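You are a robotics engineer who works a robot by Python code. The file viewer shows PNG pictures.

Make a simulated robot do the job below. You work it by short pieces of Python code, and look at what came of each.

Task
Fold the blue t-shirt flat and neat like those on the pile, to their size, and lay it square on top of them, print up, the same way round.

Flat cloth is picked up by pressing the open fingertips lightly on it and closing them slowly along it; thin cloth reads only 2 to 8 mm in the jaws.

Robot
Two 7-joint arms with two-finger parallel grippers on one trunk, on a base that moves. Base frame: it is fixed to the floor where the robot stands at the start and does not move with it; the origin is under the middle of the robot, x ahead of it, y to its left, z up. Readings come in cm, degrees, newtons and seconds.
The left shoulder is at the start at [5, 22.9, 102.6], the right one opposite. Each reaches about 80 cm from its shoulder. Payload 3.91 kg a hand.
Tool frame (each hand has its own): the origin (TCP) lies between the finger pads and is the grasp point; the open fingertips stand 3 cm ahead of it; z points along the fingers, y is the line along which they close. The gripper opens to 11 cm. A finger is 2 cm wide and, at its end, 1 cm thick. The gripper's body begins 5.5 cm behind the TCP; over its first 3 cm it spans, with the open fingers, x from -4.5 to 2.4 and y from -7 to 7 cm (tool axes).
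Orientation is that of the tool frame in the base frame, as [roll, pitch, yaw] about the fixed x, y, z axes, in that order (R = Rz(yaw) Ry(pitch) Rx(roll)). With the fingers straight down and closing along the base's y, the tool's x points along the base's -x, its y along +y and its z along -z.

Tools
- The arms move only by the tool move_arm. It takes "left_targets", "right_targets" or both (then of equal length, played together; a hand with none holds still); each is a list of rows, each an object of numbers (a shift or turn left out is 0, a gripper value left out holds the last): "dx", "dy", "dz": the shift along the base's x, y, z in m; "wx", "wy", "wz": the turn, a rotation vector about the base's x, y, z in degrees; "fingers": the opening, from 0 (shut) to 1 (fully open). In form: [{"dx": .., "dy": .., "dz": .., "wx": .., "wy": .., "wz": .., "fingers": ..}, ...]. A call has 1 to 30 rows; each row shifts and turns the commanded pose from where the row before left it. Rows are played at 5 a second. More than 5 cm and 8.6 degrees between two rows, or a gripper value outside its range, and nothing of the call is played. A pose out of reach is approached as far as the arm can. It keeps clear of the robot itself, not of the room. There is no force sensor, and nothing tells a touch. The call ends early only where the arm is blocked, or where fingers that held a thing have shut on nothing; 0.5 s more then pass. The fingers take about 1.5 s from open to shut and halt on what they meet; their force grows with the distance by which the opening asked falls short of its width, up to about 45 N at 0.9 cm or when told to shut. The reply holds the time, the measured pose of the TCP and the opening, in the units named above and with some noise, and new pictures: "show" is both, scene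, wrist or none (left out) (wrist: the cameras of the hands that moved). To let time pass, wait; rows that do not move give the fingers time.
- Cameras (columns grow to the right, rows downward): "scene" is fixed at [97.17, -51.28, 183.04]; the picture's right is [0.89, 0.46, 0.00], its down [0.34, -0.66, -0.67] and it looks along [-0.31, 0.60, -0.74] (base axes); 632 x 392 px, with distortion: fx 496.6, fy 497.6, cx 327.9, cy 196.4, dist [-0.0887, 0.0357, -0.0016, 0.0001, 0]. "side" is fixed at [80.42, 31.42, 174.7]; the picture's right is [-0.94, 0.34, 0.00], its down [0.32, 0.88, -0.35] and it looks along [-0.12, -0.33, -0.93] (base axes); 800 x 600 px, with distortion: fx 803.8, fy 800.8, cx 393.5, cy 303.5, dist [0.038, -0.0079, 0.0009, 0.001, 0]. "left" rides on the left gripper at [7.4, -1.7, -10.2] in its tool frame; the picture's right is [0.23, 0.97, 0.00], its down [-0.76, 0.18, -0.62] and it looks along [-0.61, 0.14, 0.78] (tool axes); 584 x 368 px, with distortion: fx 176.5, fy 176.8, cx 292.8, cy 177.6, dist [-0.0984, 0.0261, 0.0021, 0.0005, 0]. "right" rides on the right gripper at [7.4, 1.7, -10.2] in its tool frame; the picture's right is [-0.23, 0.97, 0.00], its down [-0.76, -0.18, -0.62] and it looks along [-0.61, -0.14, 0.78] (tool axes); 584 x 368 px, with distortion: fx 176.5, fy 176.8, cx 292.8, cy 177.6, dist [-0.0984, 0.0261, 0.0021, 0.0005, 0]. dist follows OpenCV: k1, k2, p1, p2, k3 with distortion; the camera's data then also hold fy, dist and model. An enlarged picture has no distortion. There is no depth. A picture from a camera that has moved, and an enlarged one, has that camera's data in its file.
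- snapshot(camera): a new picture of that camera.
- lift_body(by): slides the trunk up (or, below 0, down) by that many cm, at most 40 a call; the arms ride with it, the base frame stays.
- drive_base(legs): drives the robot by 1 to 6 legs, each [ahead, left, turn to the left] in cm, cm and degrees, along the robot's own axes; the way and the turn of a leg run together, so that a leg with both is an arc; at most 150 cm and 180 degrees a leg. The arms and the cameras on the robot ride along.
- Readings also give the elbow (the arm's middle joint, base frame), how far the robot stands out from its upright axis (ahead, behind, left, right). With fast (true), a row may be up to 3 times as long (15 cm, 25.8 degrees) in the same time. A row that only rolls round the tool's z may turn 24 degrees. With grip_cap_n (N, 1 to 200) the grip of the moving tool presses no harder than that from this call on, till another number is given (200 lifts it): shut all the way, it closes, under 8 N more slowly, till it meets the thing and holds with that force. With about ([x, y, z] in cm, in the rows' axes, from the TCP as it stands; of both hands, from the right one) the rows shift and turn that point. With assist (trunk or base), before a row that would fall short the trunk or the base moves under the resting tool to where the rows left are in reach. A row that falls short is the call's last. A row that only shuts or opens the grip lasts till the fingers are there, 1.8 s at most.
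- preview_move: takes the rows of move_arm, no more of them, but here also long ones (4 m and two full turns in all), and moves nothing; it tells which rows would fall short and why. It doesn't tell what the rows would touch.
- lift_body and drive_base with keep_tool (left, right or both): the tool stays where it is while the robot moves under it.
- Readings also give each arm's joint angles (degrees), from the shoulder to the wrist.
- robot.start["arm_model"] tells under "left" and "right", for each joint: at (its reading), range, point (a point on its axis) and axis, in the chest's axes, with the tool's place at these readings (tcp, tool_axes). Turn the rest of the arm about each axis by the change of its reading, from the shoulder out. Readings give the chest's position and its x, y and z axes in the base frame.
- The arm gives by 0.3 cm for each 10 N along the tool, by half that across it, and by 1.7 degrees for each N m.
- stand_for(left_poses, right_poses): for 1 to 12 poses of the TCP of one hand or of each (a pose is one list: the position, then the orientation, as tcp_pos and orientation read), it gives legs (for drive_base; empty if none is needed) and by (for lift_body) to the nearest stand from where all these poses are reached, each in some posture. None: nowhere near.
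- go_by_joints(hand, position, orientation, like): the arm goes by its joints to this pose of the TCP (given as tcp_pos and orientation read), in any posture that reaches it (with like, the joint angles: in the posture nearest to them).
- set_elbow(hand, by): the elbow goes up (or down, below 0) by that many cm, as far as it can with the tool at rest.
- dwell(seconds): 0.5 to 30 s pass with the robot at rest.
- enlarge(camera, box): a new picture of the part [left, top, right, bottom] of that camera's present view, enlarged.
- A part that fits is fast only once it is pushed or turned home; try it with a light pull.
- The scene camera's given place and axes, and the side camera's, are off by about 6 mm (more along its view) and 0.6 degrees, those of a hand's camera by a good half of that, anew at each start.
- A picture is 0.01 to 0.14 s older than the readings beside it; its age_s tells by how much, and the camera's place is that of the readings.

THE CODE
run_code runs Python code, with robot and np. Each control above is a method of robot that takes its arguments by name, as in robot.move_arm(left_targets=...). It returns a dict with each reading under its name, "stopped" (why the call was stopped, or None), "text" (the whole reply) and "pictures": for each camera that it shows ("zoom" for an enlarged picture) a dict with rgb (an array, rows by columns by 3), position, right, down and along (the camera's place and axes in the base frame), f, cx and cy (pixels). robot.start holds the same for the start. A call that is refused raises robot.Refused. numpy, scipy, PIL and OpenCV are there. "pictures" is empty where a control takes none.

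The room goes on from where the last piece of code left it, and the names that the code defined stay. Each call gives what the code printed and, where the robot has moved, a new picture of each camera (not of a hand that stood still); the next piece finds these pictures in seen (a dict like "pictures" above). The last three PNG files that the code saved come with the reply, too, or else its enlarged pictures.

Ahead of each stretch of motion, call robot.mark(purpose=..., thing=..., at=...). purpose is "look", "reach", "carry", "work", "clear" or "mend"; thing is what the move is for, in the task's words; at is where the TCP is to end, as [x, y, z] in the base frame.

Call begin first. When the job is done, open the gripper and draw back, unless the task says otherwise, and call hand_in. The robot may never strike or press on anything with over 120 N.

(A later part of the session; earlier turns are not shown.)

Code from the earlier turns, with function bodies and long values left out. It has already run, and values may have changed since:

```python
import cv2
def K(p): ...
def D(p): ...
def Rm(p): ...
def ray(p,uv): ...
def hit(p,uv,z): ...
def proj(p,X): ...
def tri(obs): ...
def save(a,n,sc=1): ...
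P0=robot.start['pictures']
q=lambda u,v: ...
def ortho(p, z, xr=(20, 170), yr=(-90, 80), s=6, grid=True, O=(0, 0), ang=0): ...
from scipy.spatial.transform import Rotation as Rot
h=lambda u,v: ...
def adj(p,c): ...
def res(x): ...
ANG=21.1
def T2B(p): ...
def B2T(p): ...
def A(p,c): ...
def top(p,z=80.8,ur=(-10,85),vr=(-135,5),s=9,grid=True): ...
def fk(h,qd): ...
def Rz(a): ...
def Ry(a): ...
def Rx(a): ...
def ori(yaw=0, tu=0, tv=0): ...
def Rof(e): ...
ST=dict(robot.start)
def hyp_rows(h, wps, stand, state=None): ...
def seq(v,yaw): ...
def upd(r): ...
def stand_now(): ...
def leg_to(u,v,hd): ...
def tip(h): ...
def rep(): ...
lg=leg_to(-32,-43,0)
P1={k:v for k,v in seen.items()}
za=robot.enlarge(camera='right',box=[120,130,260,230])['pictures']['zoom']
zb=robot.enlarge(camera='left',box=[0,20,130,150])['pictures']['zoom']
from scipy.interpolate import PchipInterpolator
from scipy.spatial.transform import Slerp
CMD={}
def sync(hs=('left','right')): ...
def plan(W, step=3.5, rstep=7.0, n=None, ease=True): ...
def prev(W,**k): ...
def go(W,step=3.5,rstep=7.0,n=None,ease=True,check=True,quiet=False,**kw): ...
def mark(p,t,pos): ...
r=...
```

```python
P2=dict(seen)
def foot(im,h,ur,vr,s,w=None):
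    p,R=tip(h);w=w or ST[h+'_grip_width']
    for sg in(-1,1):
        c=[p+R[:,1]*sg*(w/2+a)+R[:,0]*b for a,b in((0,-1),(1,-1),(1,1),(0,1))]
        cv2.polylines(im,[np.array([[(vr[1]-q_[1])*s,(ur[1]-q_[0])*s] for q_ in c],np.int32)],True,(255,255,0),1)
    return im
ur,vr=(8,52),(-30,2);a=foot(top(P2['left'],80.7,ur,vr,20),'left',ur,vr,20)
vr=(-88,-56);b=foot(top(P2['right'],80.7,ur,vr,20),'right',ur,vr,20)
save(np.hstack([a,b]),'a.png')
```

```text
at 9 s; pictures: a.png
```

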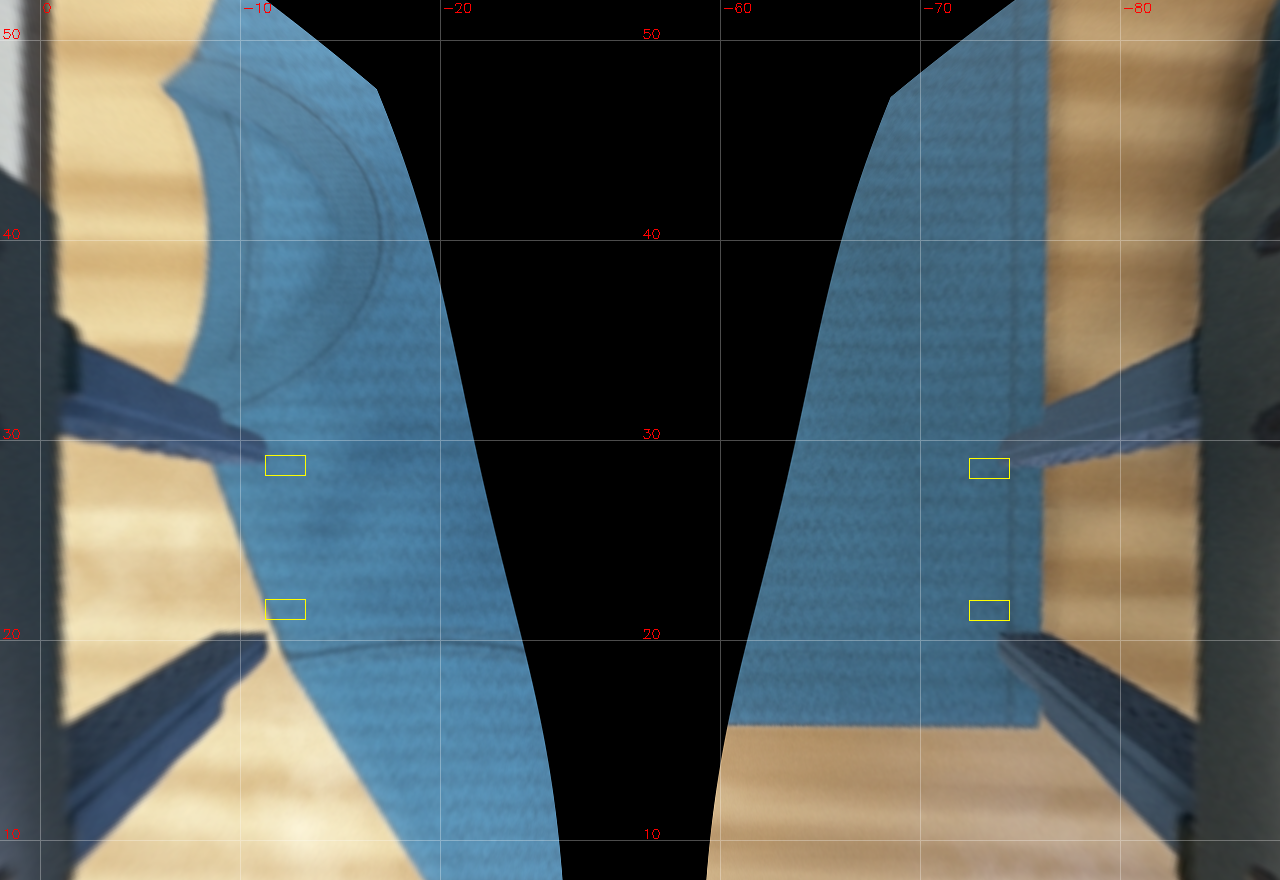

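```python
def corners(h):
    p,R=tip(h);w=ST[h+'_grip_width']
    return [[T2B(p+R[:,1]*sg*(w/2+a)+R[:,0]*b) for a,b in((0,-1),(1,-1),(1,1),(0,1))] for sg in(-1,1)]
def zoomat(cam,X,half=40,sc_=1.5,h=None):
    base=P0[cam] if cam in('scene','side') else robot.snapshot(camera=cam)['pictures'][cam]
    c=proj(base,T2B(X))[0];H,W=base['rgb'].shape[:2]
    bx=[int(max(0,c[0]-half*1.4)),int(max(0,c[1]-half)),int(min(W,c[0]+half*1.4)),int(min(H,c[1]+half))]
    z=robot.enlarge(camera=cam,box=bx)['pictures']['zoom']
    if cam in('scene','side'): z=A(z,cam)
    im=cv2.resize(z['rgb'],None,fx=sc_,fy=sc_,interpolation=cv2.INTER_CUBIC)
    if h:
        for c in corners(h): cv2.polylines(im,[((proj(z,c)+.5)*sc_).astype(np.int32)],True,(255,255,0),1)
    return im,z
save(zoomat('side',tip('right')[0],50,1.5,'right')[0],'a.png')
save(zoomat('scene',tip('left')[0],30,1.5,'left')[0],'b.png')
im=cv2.resize(P2['right']['rgb'],None,fx=2.5,fy=2.5,interpolation=cv2.INTER_CUBIC)
for c in corners('right'): cv2.polylines(im,[((proj(P2['right'],c)+.5)*2.5).astype(np.int32)],True,(255,255,0),1)
im2=cv2.resize(P2['left']['rgb'],None,fx=2.5,fy=2.5,interpolation=cv2.INTER_CUBIC)
for c in corners('left'): cv2.polylines(im2,[((proj(P2['left'],c)+.5)*2.5).astype(np.int32)],True,(255,255,0),1)
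save(np.vstack([im[200:600],im2[200:600]]),'c.png')
```

```text
at 9 s; pictures: a.png, b.png, c.png
```

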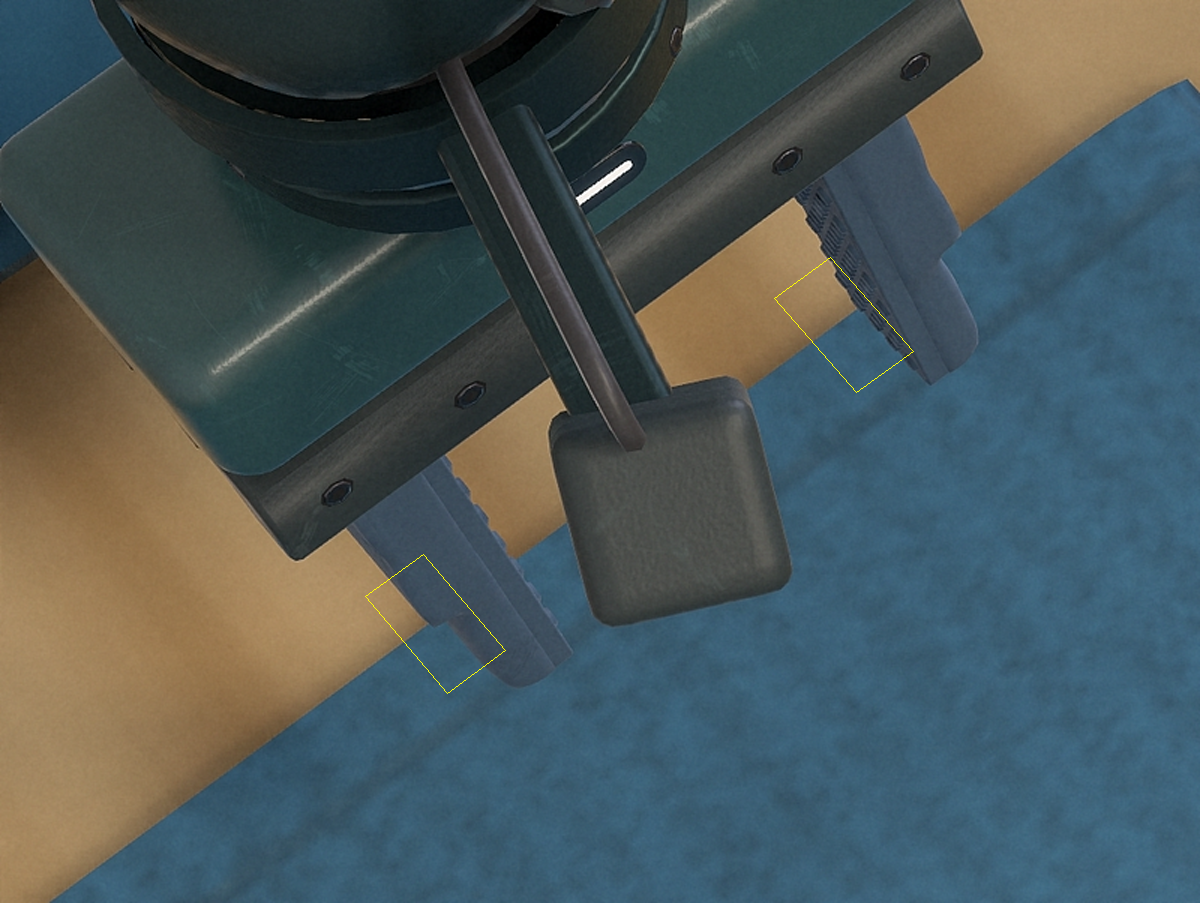

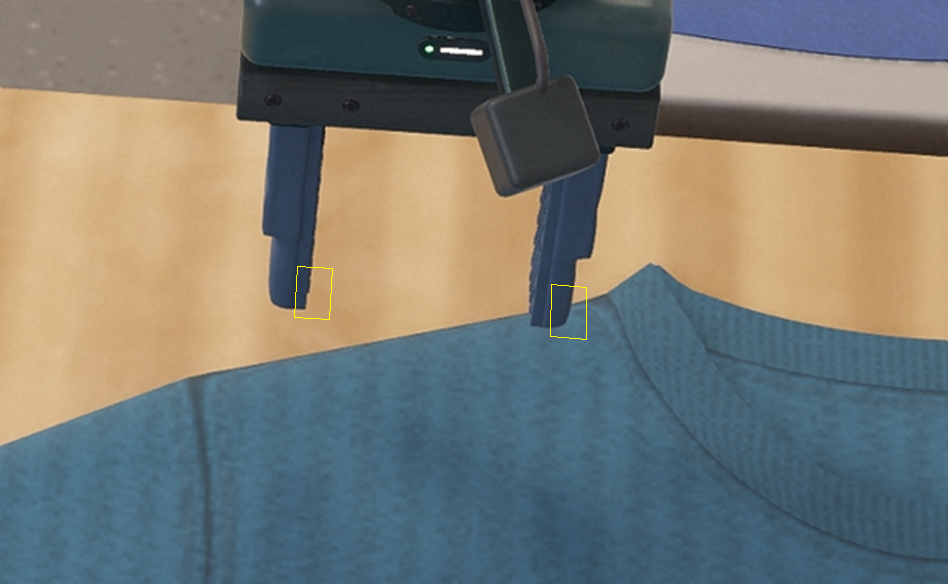

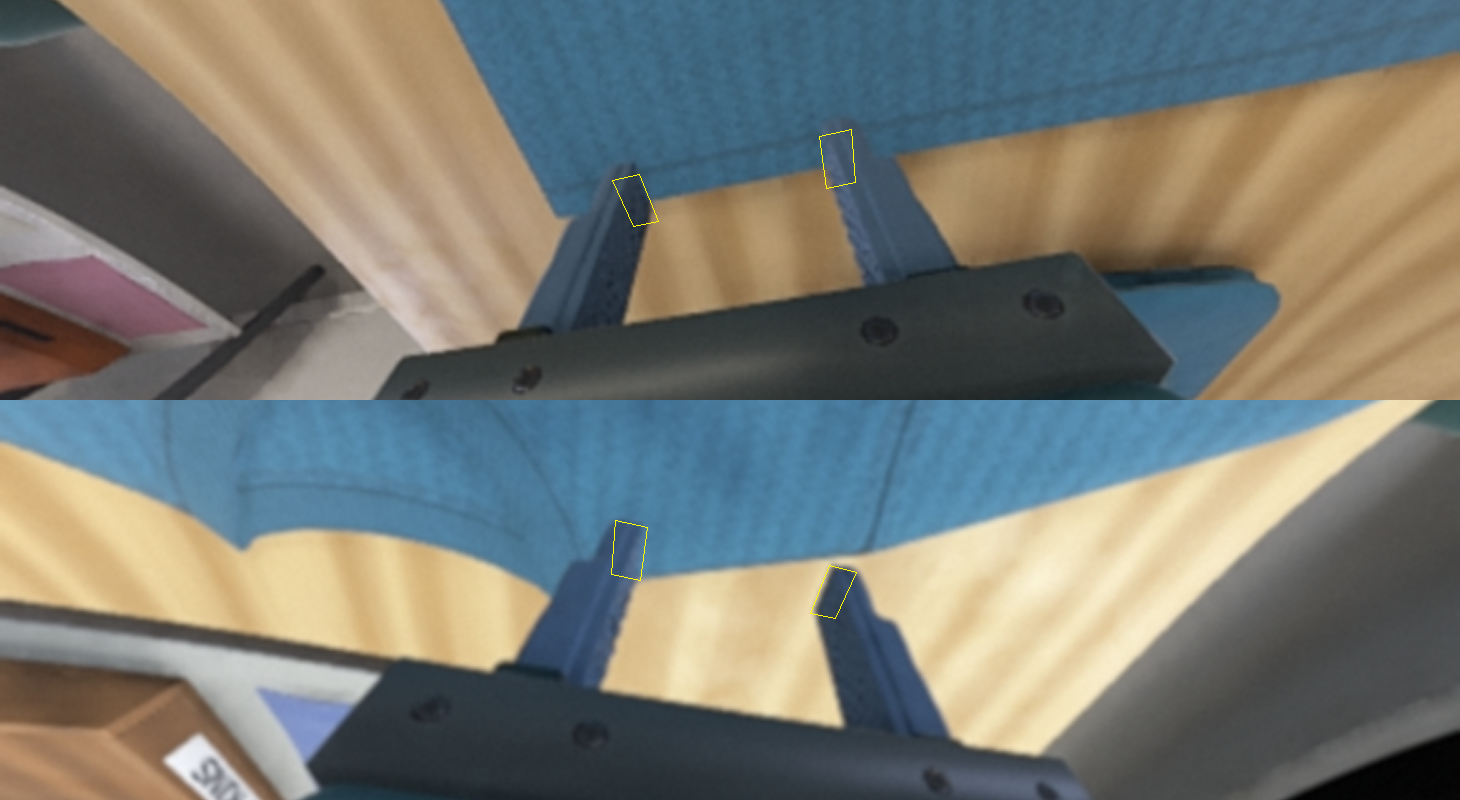

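```python
mark('reach','blue t-shirt',[25.8,-12.9,80.3])
r=go({'left':[([25.8,-12.9,82],ori(90)),([25.8,-12.9,80.35],ori(90))],'right':[([25.85,-74.0,82],ori(-90)),([25.85,-74.0,80.35],ori(-90))]},n=4)
```

```text
t 10.6 stopped None stand [-32.3  -42.99  -0.5  122.57] [64.0, 30.0, 43.0, 43.0]
left tip [ 25.77 -12.88  80.48] z [ 0.01  0.   -1.  ] y [-1.   -0.   -0.01] grip 5.87 q [81.6, 29.2, -120.8, 50.1, 108.1, -58.5, 108.2] elbow [  0.41  -6.64 117.49]
right tip [ 25.82 -73.99  80.49] z [ 0.01  0.   -1.  ] y [1.   0.   0.01] grip 6.12 q [80.8, 28.8, -119.6, 47.9, -71.9, 59.3, -74.2] elbow [  0.05 -79.49 117.11]
left err [-0.03  0.02  0.13]
right err [-0.03  0.01  0.14]
at 11 s; pictures: scene, right, left, side
```

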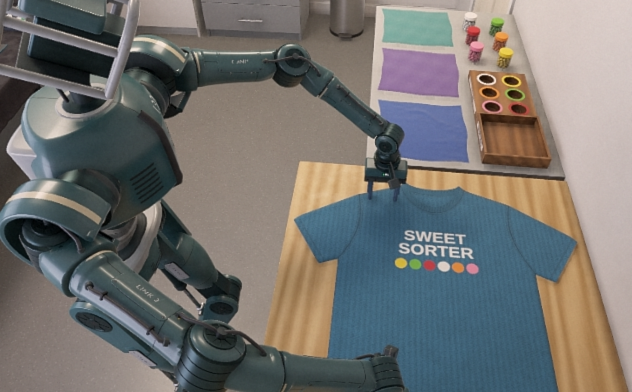

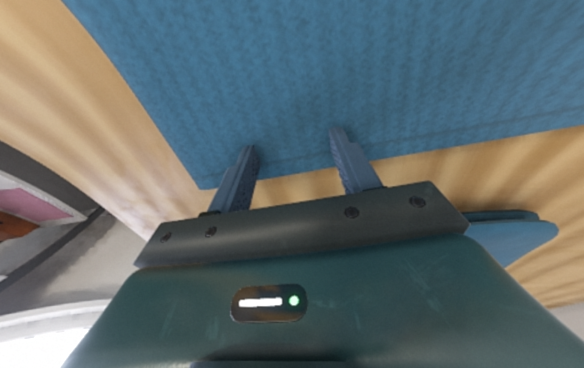

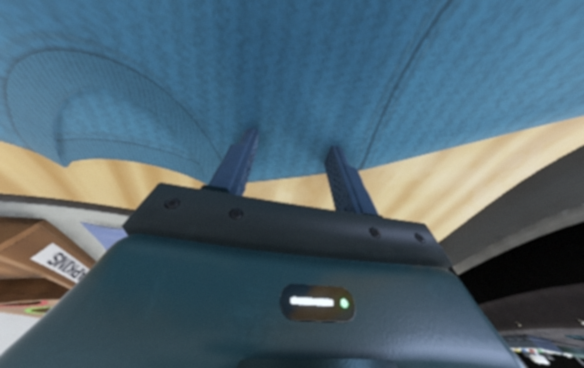

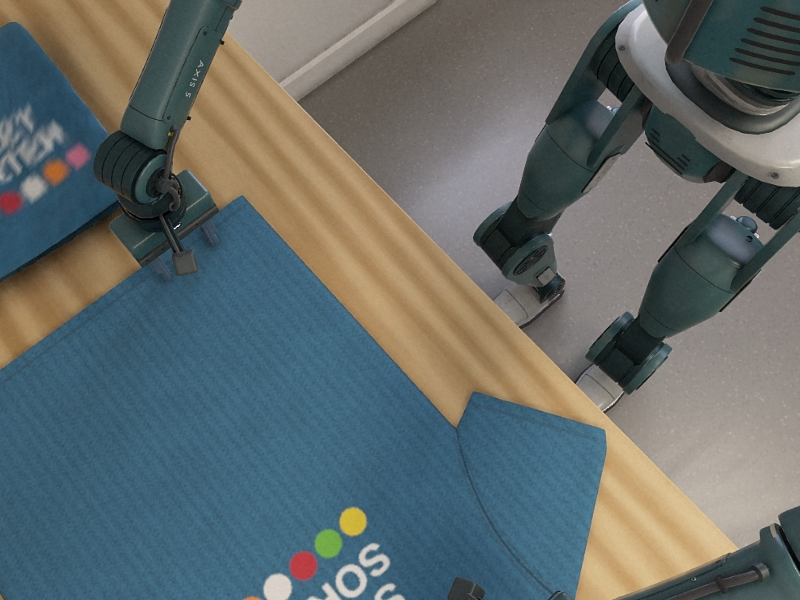

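```python
def wz(h,box=(190,90,400,230)):
    z=robot.enlarge(camera=h,box=list(box))['pictures']['zoom'];return z
def both(box=(170,70,420,230),name='a.png'):
    a,b=wz('left',box),wz('right',box);save(np.vstack([a['rgb'],b['rgb']]),name,1.7);return a,b
both()
save(zoomat('scene',tip('left')[0],30,1.5)[0],'b.png')
```

```text
at 11 s; pictures: a.png, b.png
```

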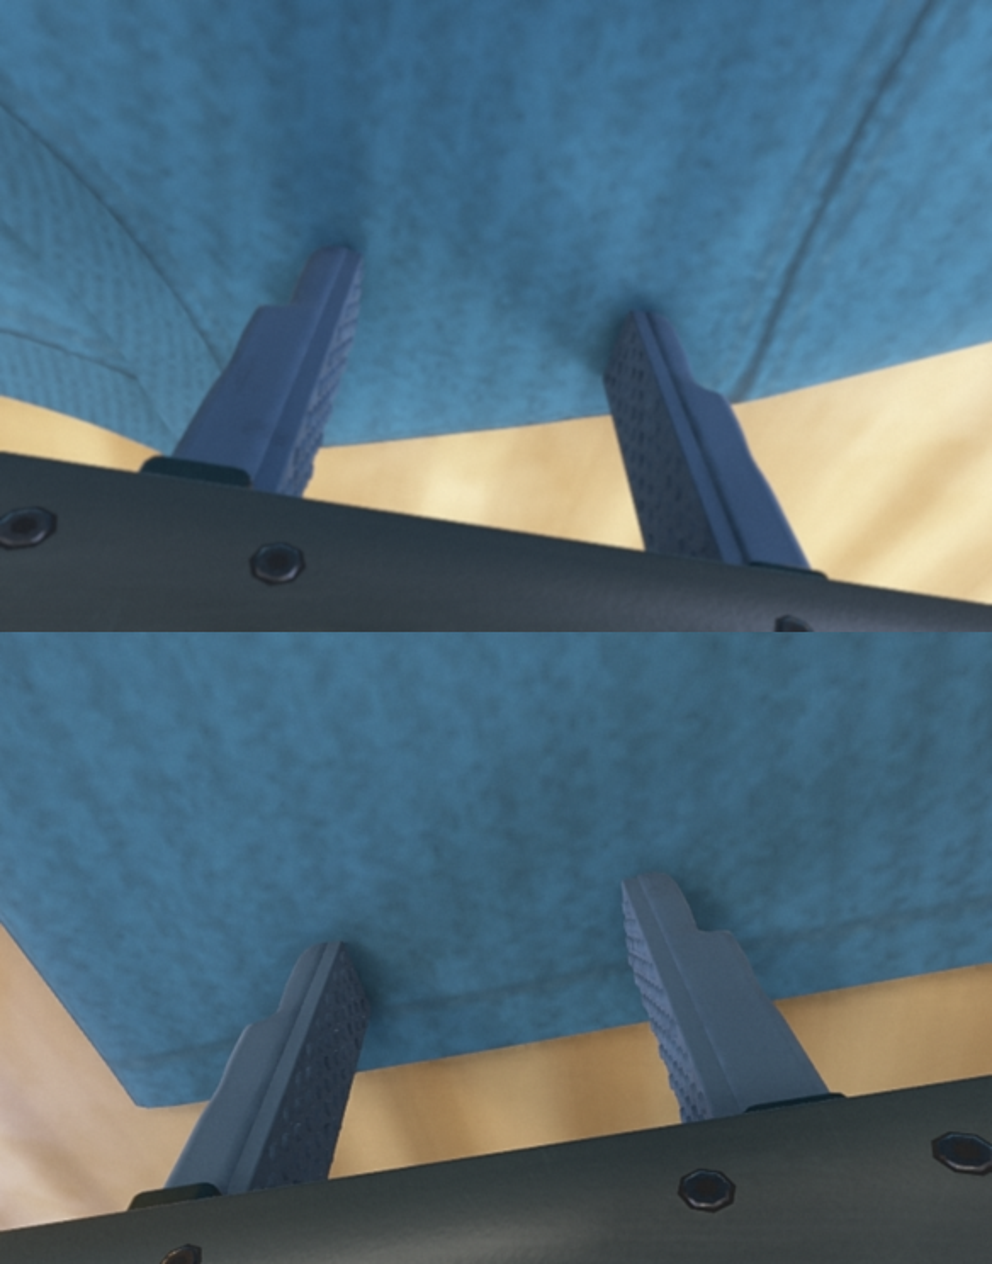

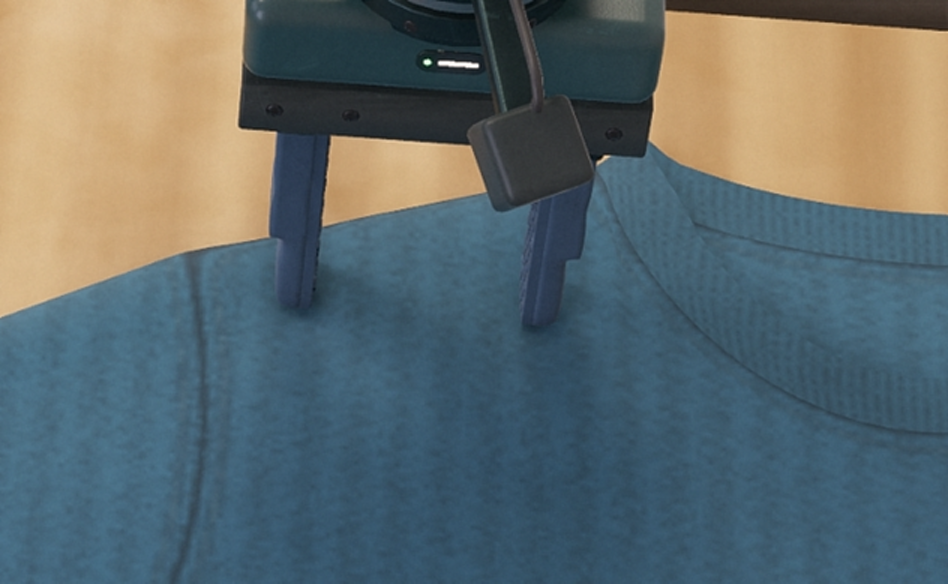

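```python
r=go({'left':[([25.8,-12.9,80.05],ori(90))],'right':[([25.85,-74.0,80.05],ori(-90))]},n=1)
both()
```

```text
t 11.5 stopped None stand [-32.41 -43.    -0.5  122.56] [64.0, 30.0, 43.0, 43.0]
left tip [ 25.82 -12.87  80.43] z [ 0.01 -0.   -1.  ] y [-1.   -0.   -0.01] grip 5.87 q [81.2, 29.0, -120.5, 49.2, 108.3, -58.7, 107.6] elbow [  0.45  -6.77 117.3 ]
right tip [ 25.83 -73.99  80.46] z [ 0.01  0.   -1.  ] y [1.   0.   0.01] grip 6.12 q [80.5, 28.6, -119.5, 47.4, -71.8, 59.3, -74.4] elbow [  0.11 -79.34 116.99]
left err [0.02 0.03 0.38]
right err [-0.02  0.01  0.41]
at 12 s; pictures: scene, side, a.png
```

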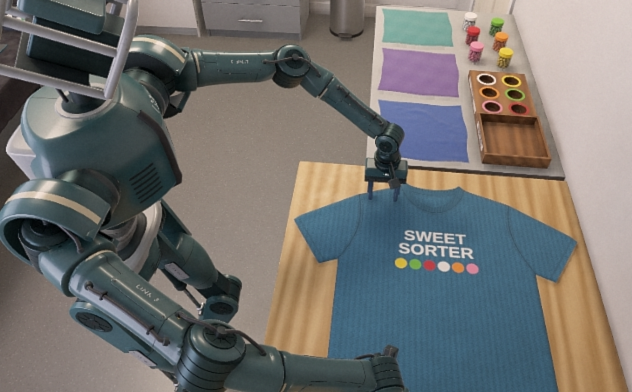

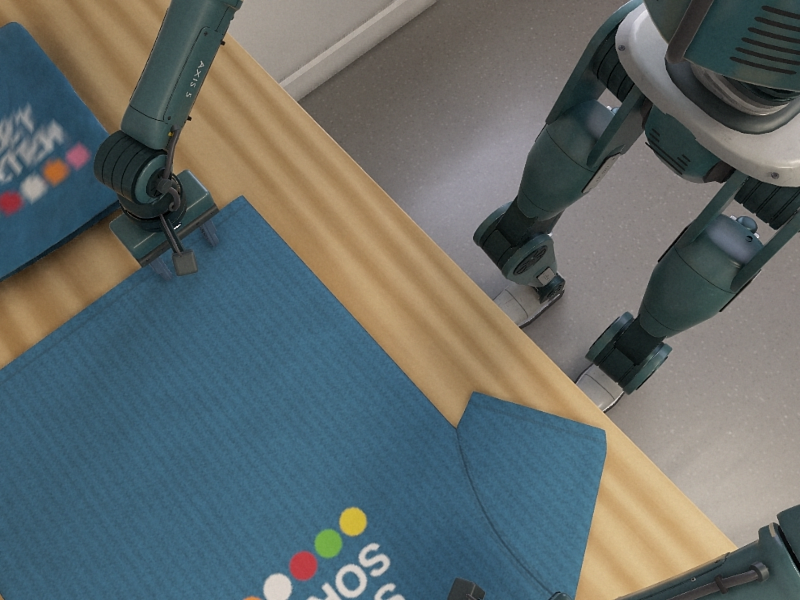

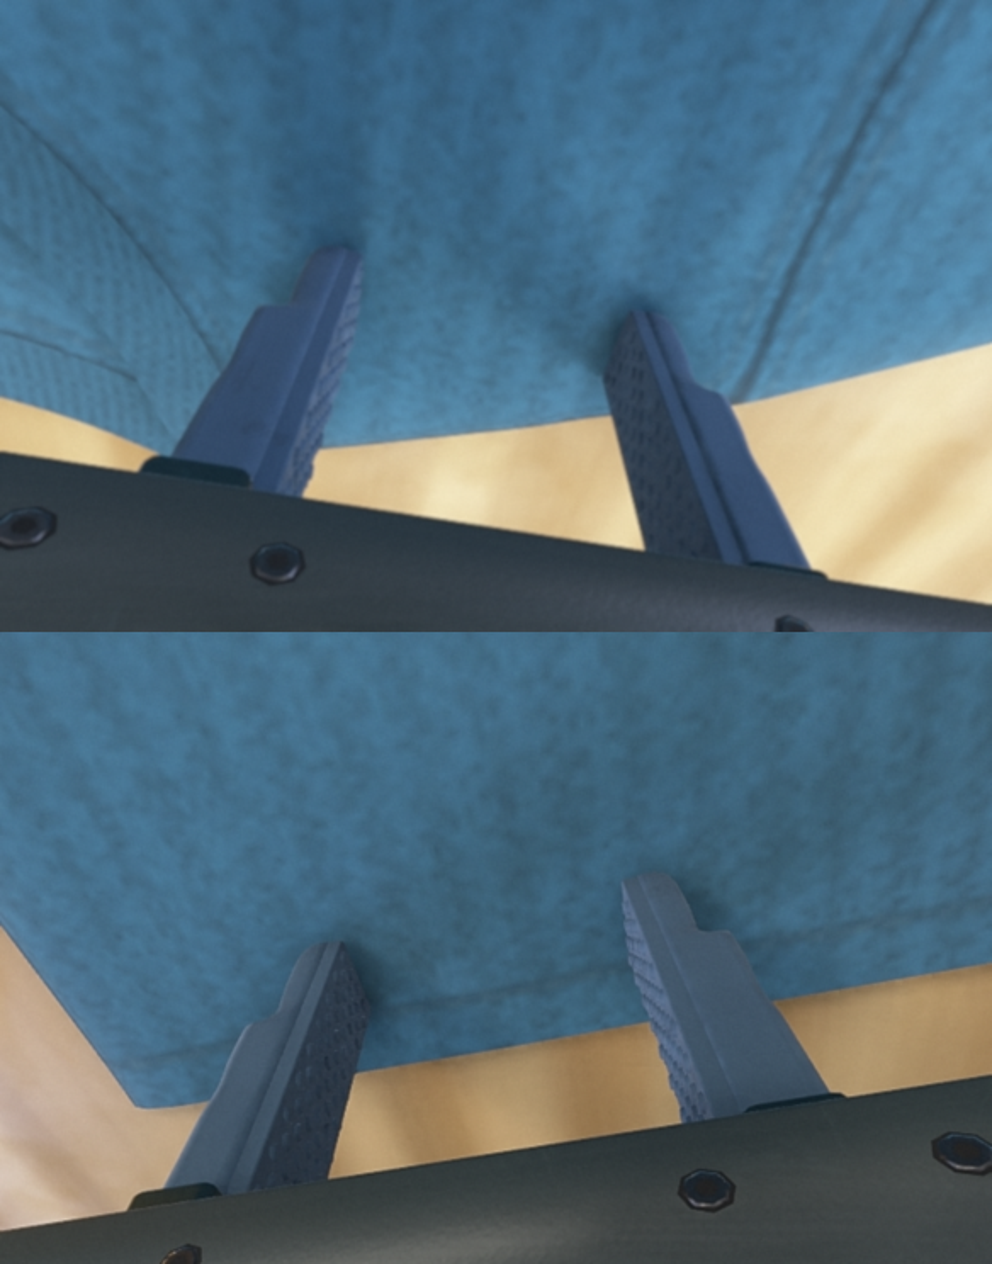

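```python
mark('work','blue t-shirt',[25.8,-12.9,80.3])
r=go({'left':[([25.8,-12.9,80.2],None,0)],'right':[([25.85,-74.0,80.2],None,0)]},n=9,ease=False)
both()
```

```text
t 15.3 stopped None stand [-32.32 -43.01  -0.5  122.57] [64.0, 30.0, 43.0, 43.0]
left tip [ 25.78 -12.93  80.47] z [ 0.01 -0.01 -1.  ] y [-1.   -0.   -0.01] grip 0.43 q [81.4, 29.4, -120.4, 50.1, 108.0, -58.5, 108.0] elbow [  0.34  -6.53 117.41]
right tip [ 25.87 -73.94  80.49] z [-0.  0. -1.] y [ 1.  0. -0.] grip 0.32 q [80.5, 28.4, -119.3, 47.1, -71.6, 59.8, -74.7] elbow [  0.11 -79.34 116.99]
left err [-0.02 -0.03  0.27]
right err [0.02 0.06 0.29]
at 15 s; pictures: scene, right, left, side, a.png
```

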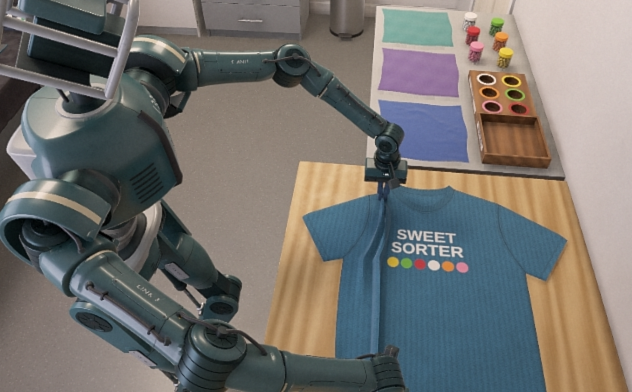

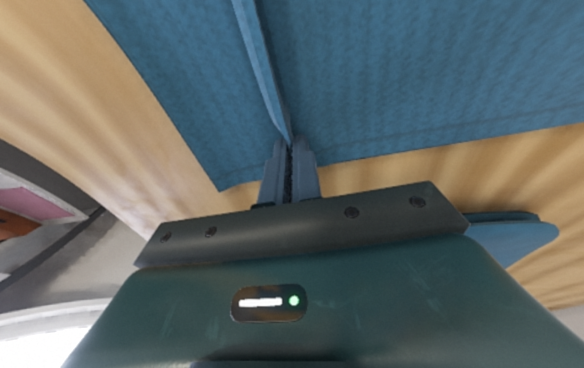

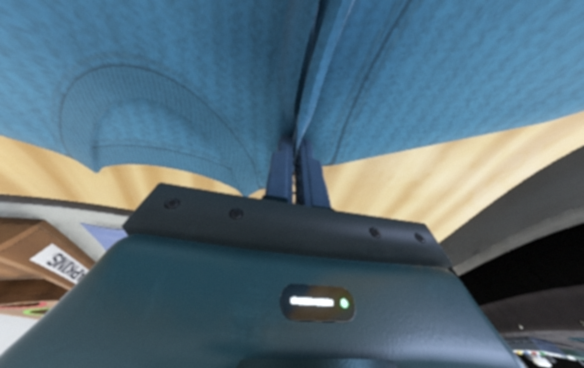

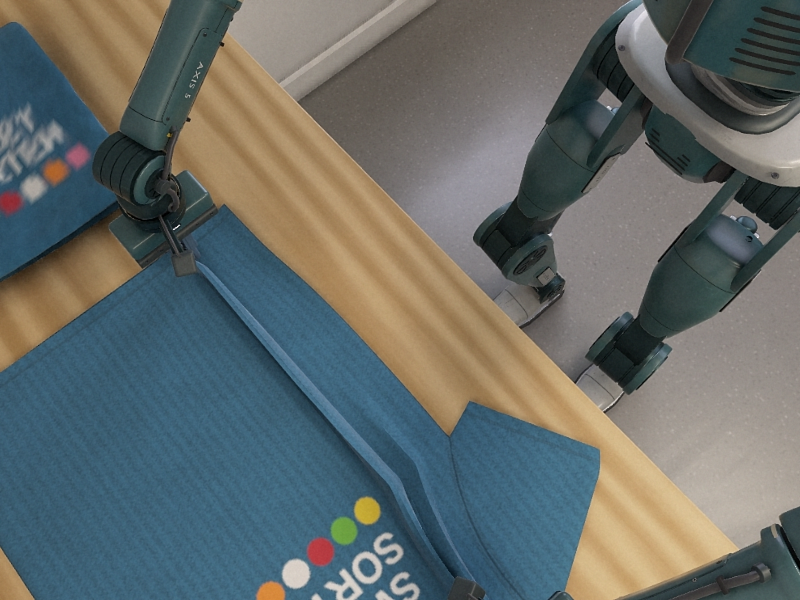

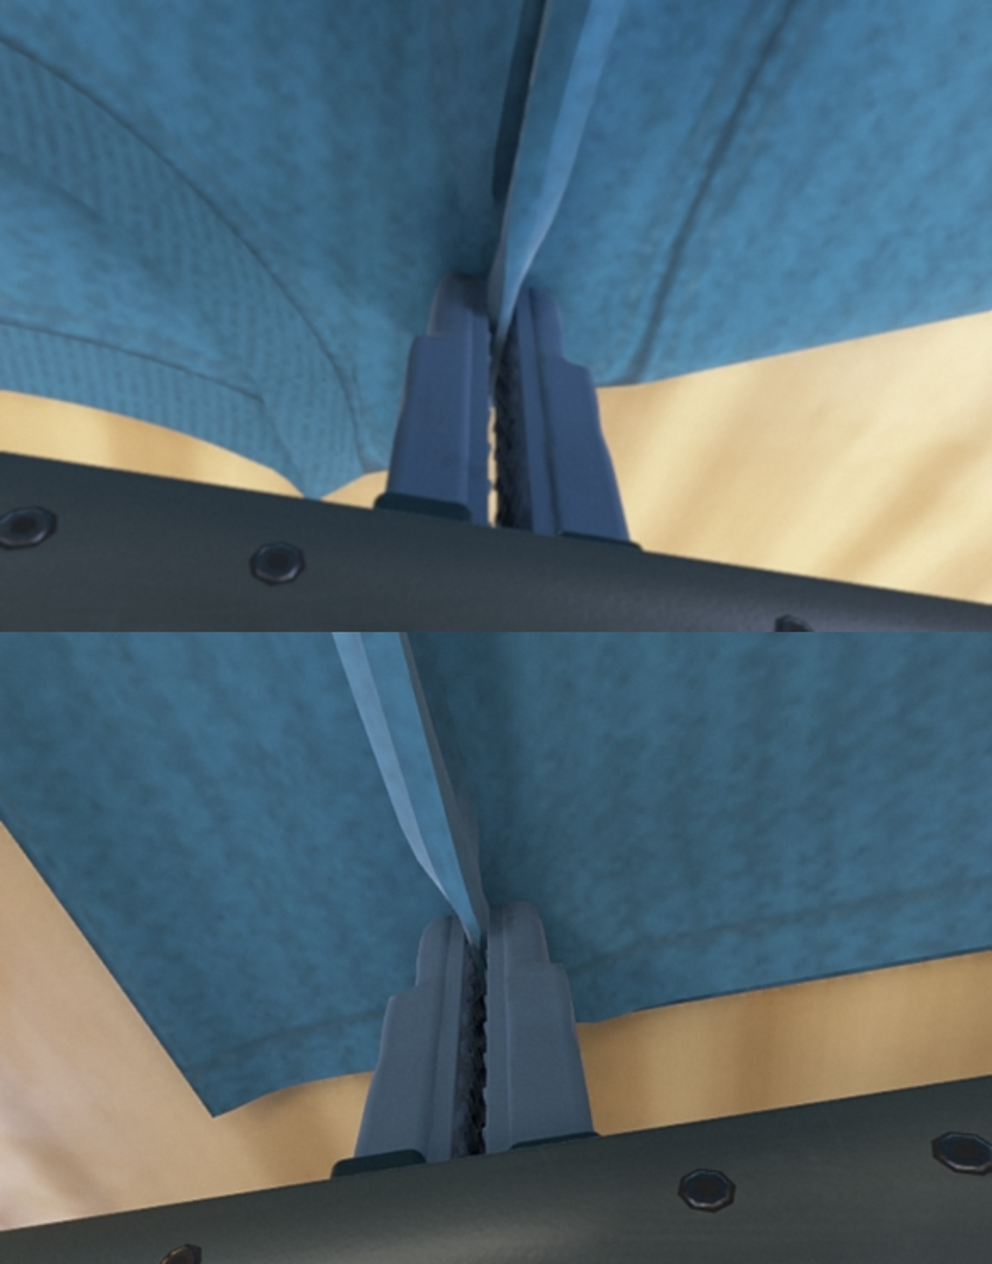

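```python
mark('work','blue t-shirt',[-3,-12.7,134])
r=go({'left':[([25.8,-12.85,86],ori(90)),([24.5,-12.7,108],ori(90,4))],'right':[([25.85,-74.05,86],ori(-90)),([24.5,-74.2,108],ori(-90,4))]},step=2.6)
```

```text
t 18.5 stopped None stand [-32.25 -43.01  -0.5  122.5 ] [62.0, 30.0, 49.0, 49.0]
left tip [ 24.45 -12.73 108.05] z [ 0.07  0.   -1.  ] y [-1.   -0.01 -0.07] grip 0.43 q [115.6, 41.5, -119.5, 73.7, 109.8, -81.1, 117.0] elbow [ -4.6   -0.98 132.22]
right tip [ 24.44 -74.2  108.07] z [ 0.07  0.   -1.  ] y [1.   0.   0.07] grip 0.32 q [114.3, 41.8, -117.5, 72.6, -71.2, 81.9, -64.6] elbow [ -4.92 -85.42 131.69]
left err [-0.05 -0.03  0.05]
right err [-0.06  0.    0.07]
at 19 s; pictures: scene, right, left, side
```

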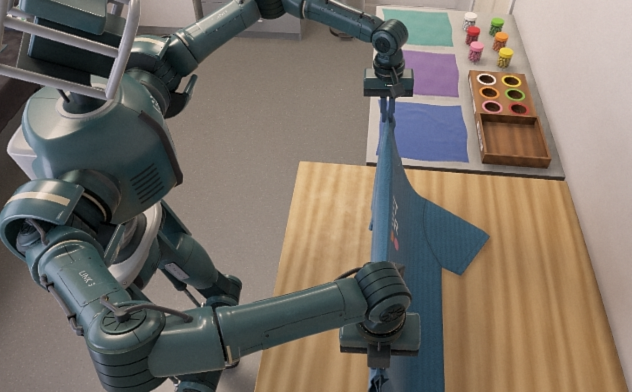

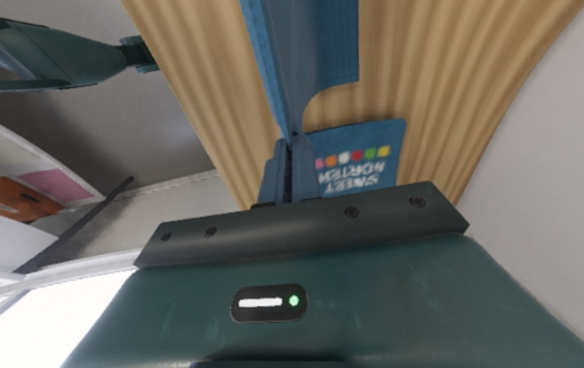

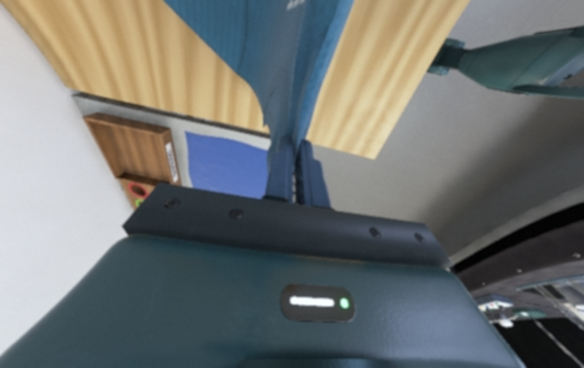

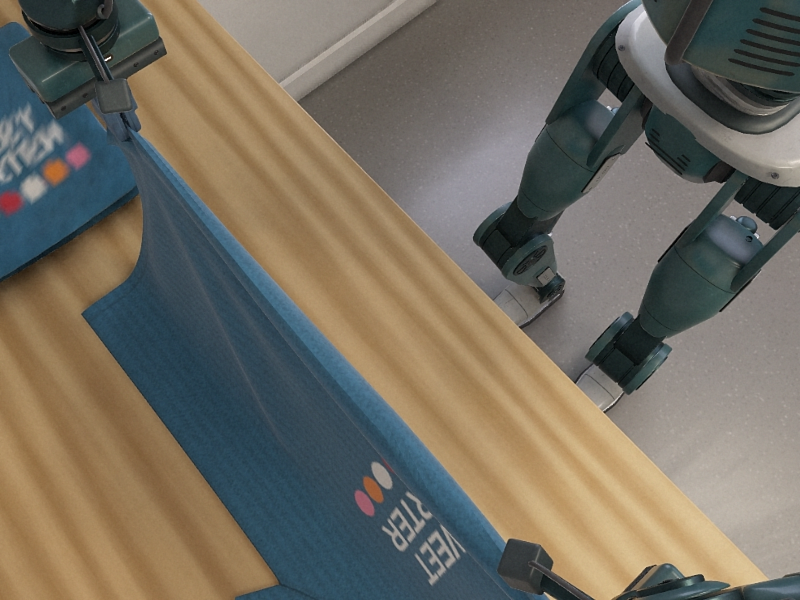

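```python
mark('work','blue t-shirt',[-4,-12.7,122.5])
W=lambda u,z,t:{'left':([u,-12.65,z],ori(90,t)),'right':([u,-74.25,z],ori(-90,t))}
def seqW(l): return {h:[W(*a)[h] for a in l] for h in('left','right')}
r=go(seqW([(17,122,9),(6,130,13),(-2.5,130.5,15),(-4,127,15),(-4,122.5,14)]),step=2.2)
```

```text
t 24.0 stopped None stand [-32.24 -43.01  -0.5  122.5 ] [32.0, 30.0, 59.0, 59.0]
left tip [ -3.99 -12.69 122.56] z [ 0.24 -0.   -0.97] y [-0.97 -0.   -0.24] grip 0.43 q [153.3, 78.9, -103.9, 131.4, 120.7, -109.0, 147.1] elbow [-23.04   9.88 129.29]
right tip [ -4.   -74.21 122.53] z [ 0.24 -0.   -0.97] y [0.97 0.   0.24] grip 0.32 q [151.5, 79.6, -102.5, 130.7, -60.3, 109.7, -35.1] elbow [-23.62 -96.11 128.89]
left err [ 0.01 -0.04  0.06]
right err [0.   0.04 0.03]
at 24 s; pictures: scene, right, left, side
```

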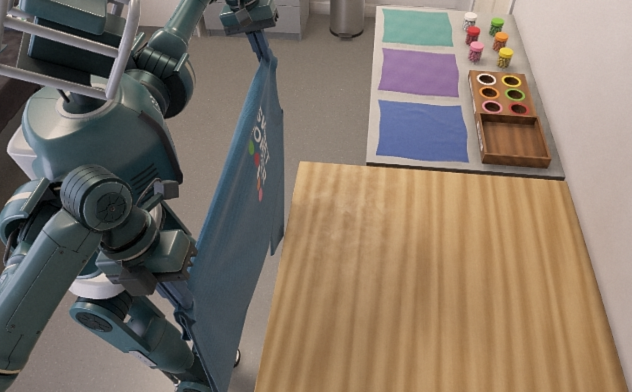

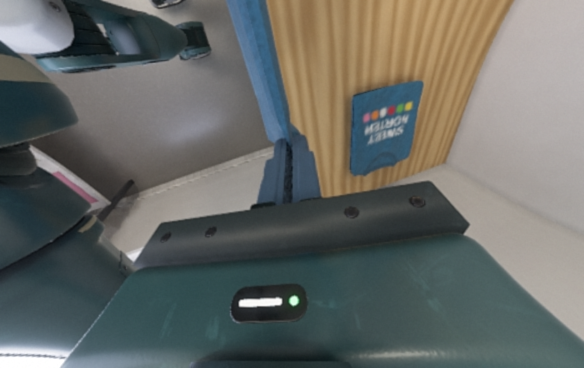

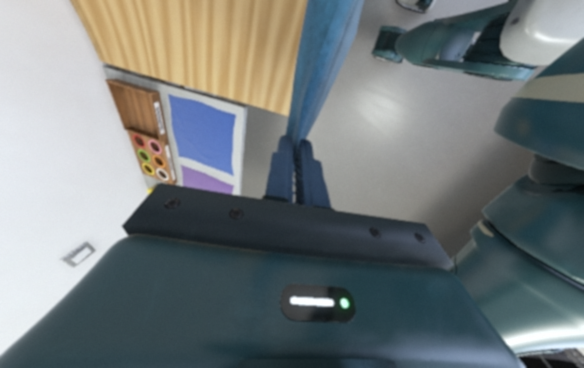

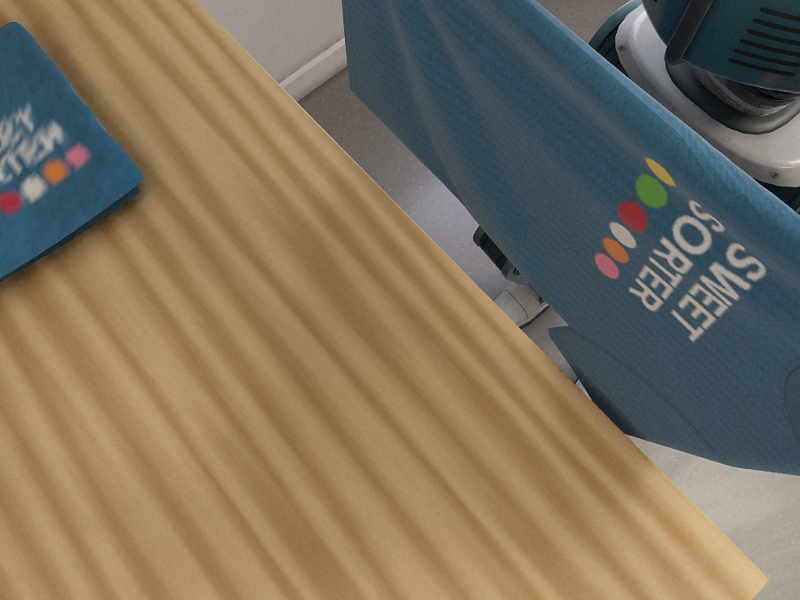

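```python
mark('work','blue t-shirt',[10,-12.7,114])
r=go(seqW([(-3.5,114,12)]),step=2.5,quiet=True)
lg=leg_to(-18.5,-43,0);print(lg)
r=upd(robot.drive_base(legs=[lg]));sync();rep()
```

```text
left err [-0.03  0.02  0.03]
right err [-0.02  0.05  0.06]
[13.749294420620728, 0.060680018843395696, 0.5]
t 27.7 stopped None stand [-18.54 -42.95   0.1  122.53] [32.0, 30.0, 60.0, 60.0]
left tip [  9.86 -12.32 114.04] z [ 0.21 -0.   -0.98] y [-0.98 -0.01 -0.21] grip 0.43 q [142.9, 86.4, -108.8, 140.9, 108.9, -101.7, 146.6] elbow [-11.    10.83 125.21]
right tip [ 10.47 -73.87 114.06] z [ 0.21  0.   -0.98] y [0.98 0.01 0.21] grip 0.32 q [141.0, 87.1, -107.3, 140.0, -71.9, 102.2, -35.8] elbow [-10.66 -96.71 124.91]
at 28 s; pictures: scene, right, left, side
```

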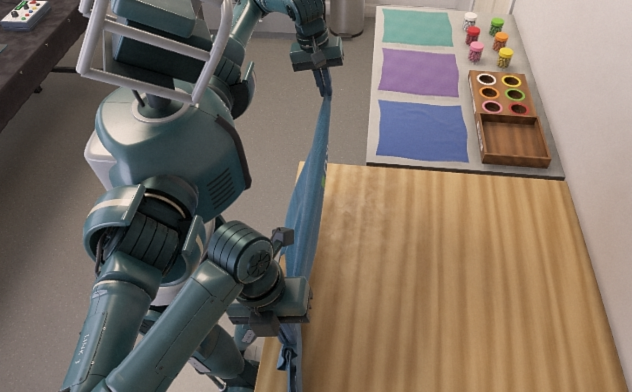

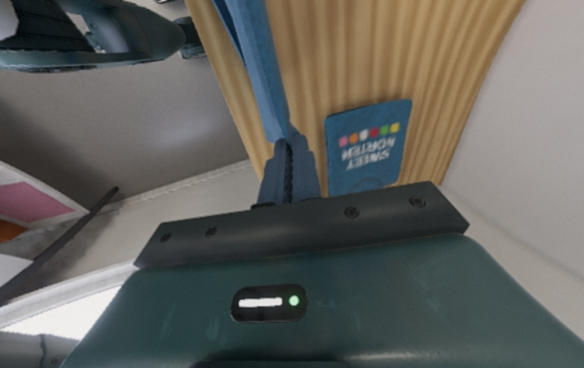

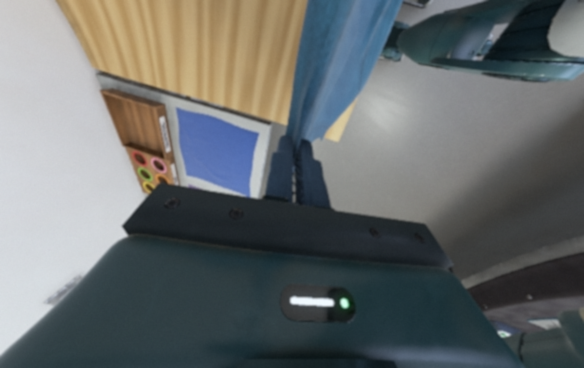

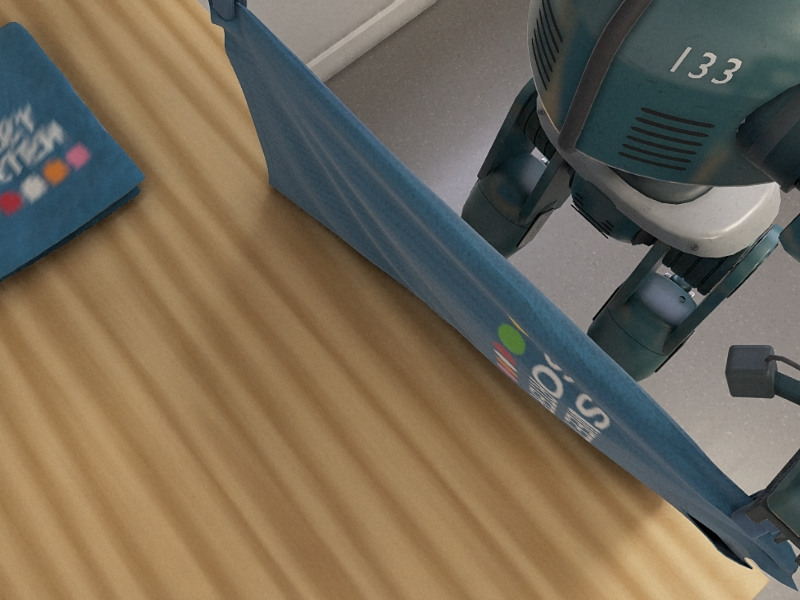

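```python
mark('work','blue t-shirt',[48,-12.7,82])
S=seqW([(22,105.5,10),(35,94,10),(43,86.5,11),(47.8,82.2,12)])
prev(S,step=2.2)
r=go(S,step=2.2)
```

```text
25 rows: every row is in reach
t 33.5 stopped None stand [-18.57 -42.97   0.1  122.66] [70.0, 30.0, 37.0, 38.0]
left tip [ 47.72 -12.64  82.17] z [ 0.2  -0.   -0.98] y [-0.98 -0.   -0.2 ] grip 0.43 q [75.9, 18.4, -110.6, 25.1, 106.3, -55.6, 96.1] elbow [ 15.23 -11.84 114.71]
right tip [ 47.77 -74.18  82.17] z [ 0.21 -0.   -0.98] y [0.98 0.   0.21] grip 0.32 q [76.1, 20.2, -111.0, 26.0, -73.4, 55.2, -84.7] elbow [ 15.3  -74.66 114.79]
left err [-0.08  0.01 -0.03]
right err [-0.03  0.07 -0.03]
at 34 s; pictures: scene, right, left, side
```

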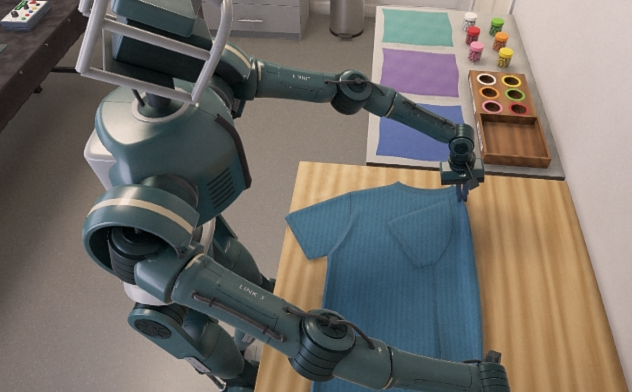

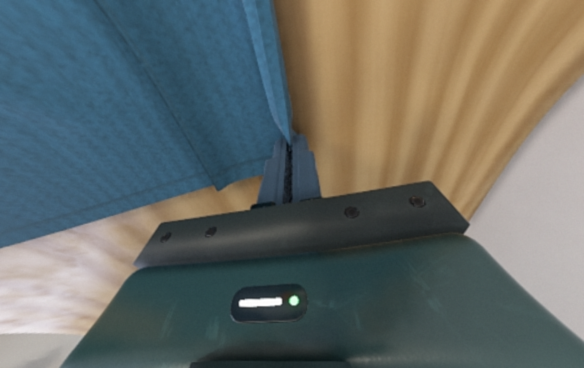

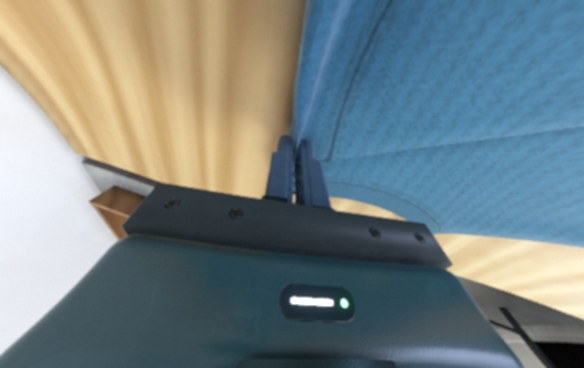

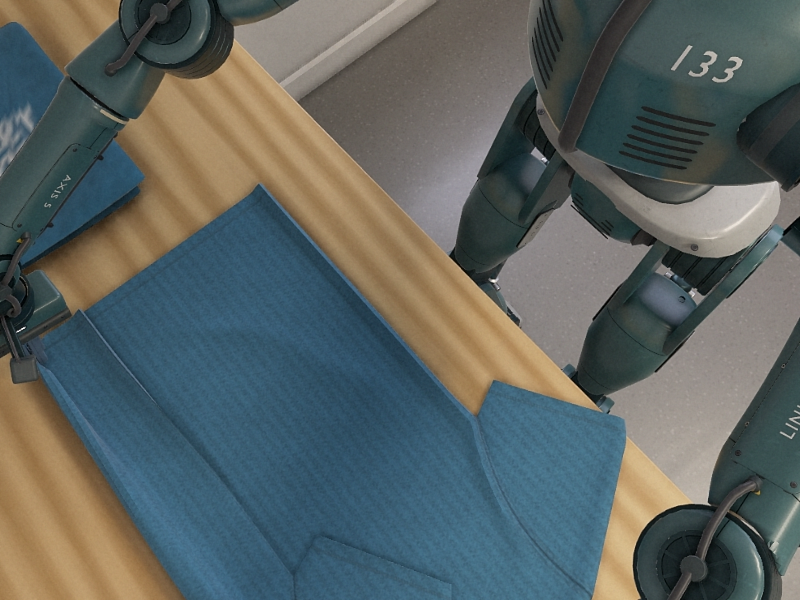

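```python
def maps(ur=(-8,62),vr=(-90,2),s=12,z=81):
    a=robot.enlarge(camera='scene',box=[260,150,560,392])['pictures']['zoom']
    b=robot.snapshot(camera='side')['pictures']['side']
    save(top(A(a,'scene'),z,ur,vr,s),'a.png');save(top(A(b,'side'),z,ur,vr,s),'b.png');return a,b
maps();both(name='c.png')
```

```text
at 34 s; pictures: a.png, b.png, c.png
```

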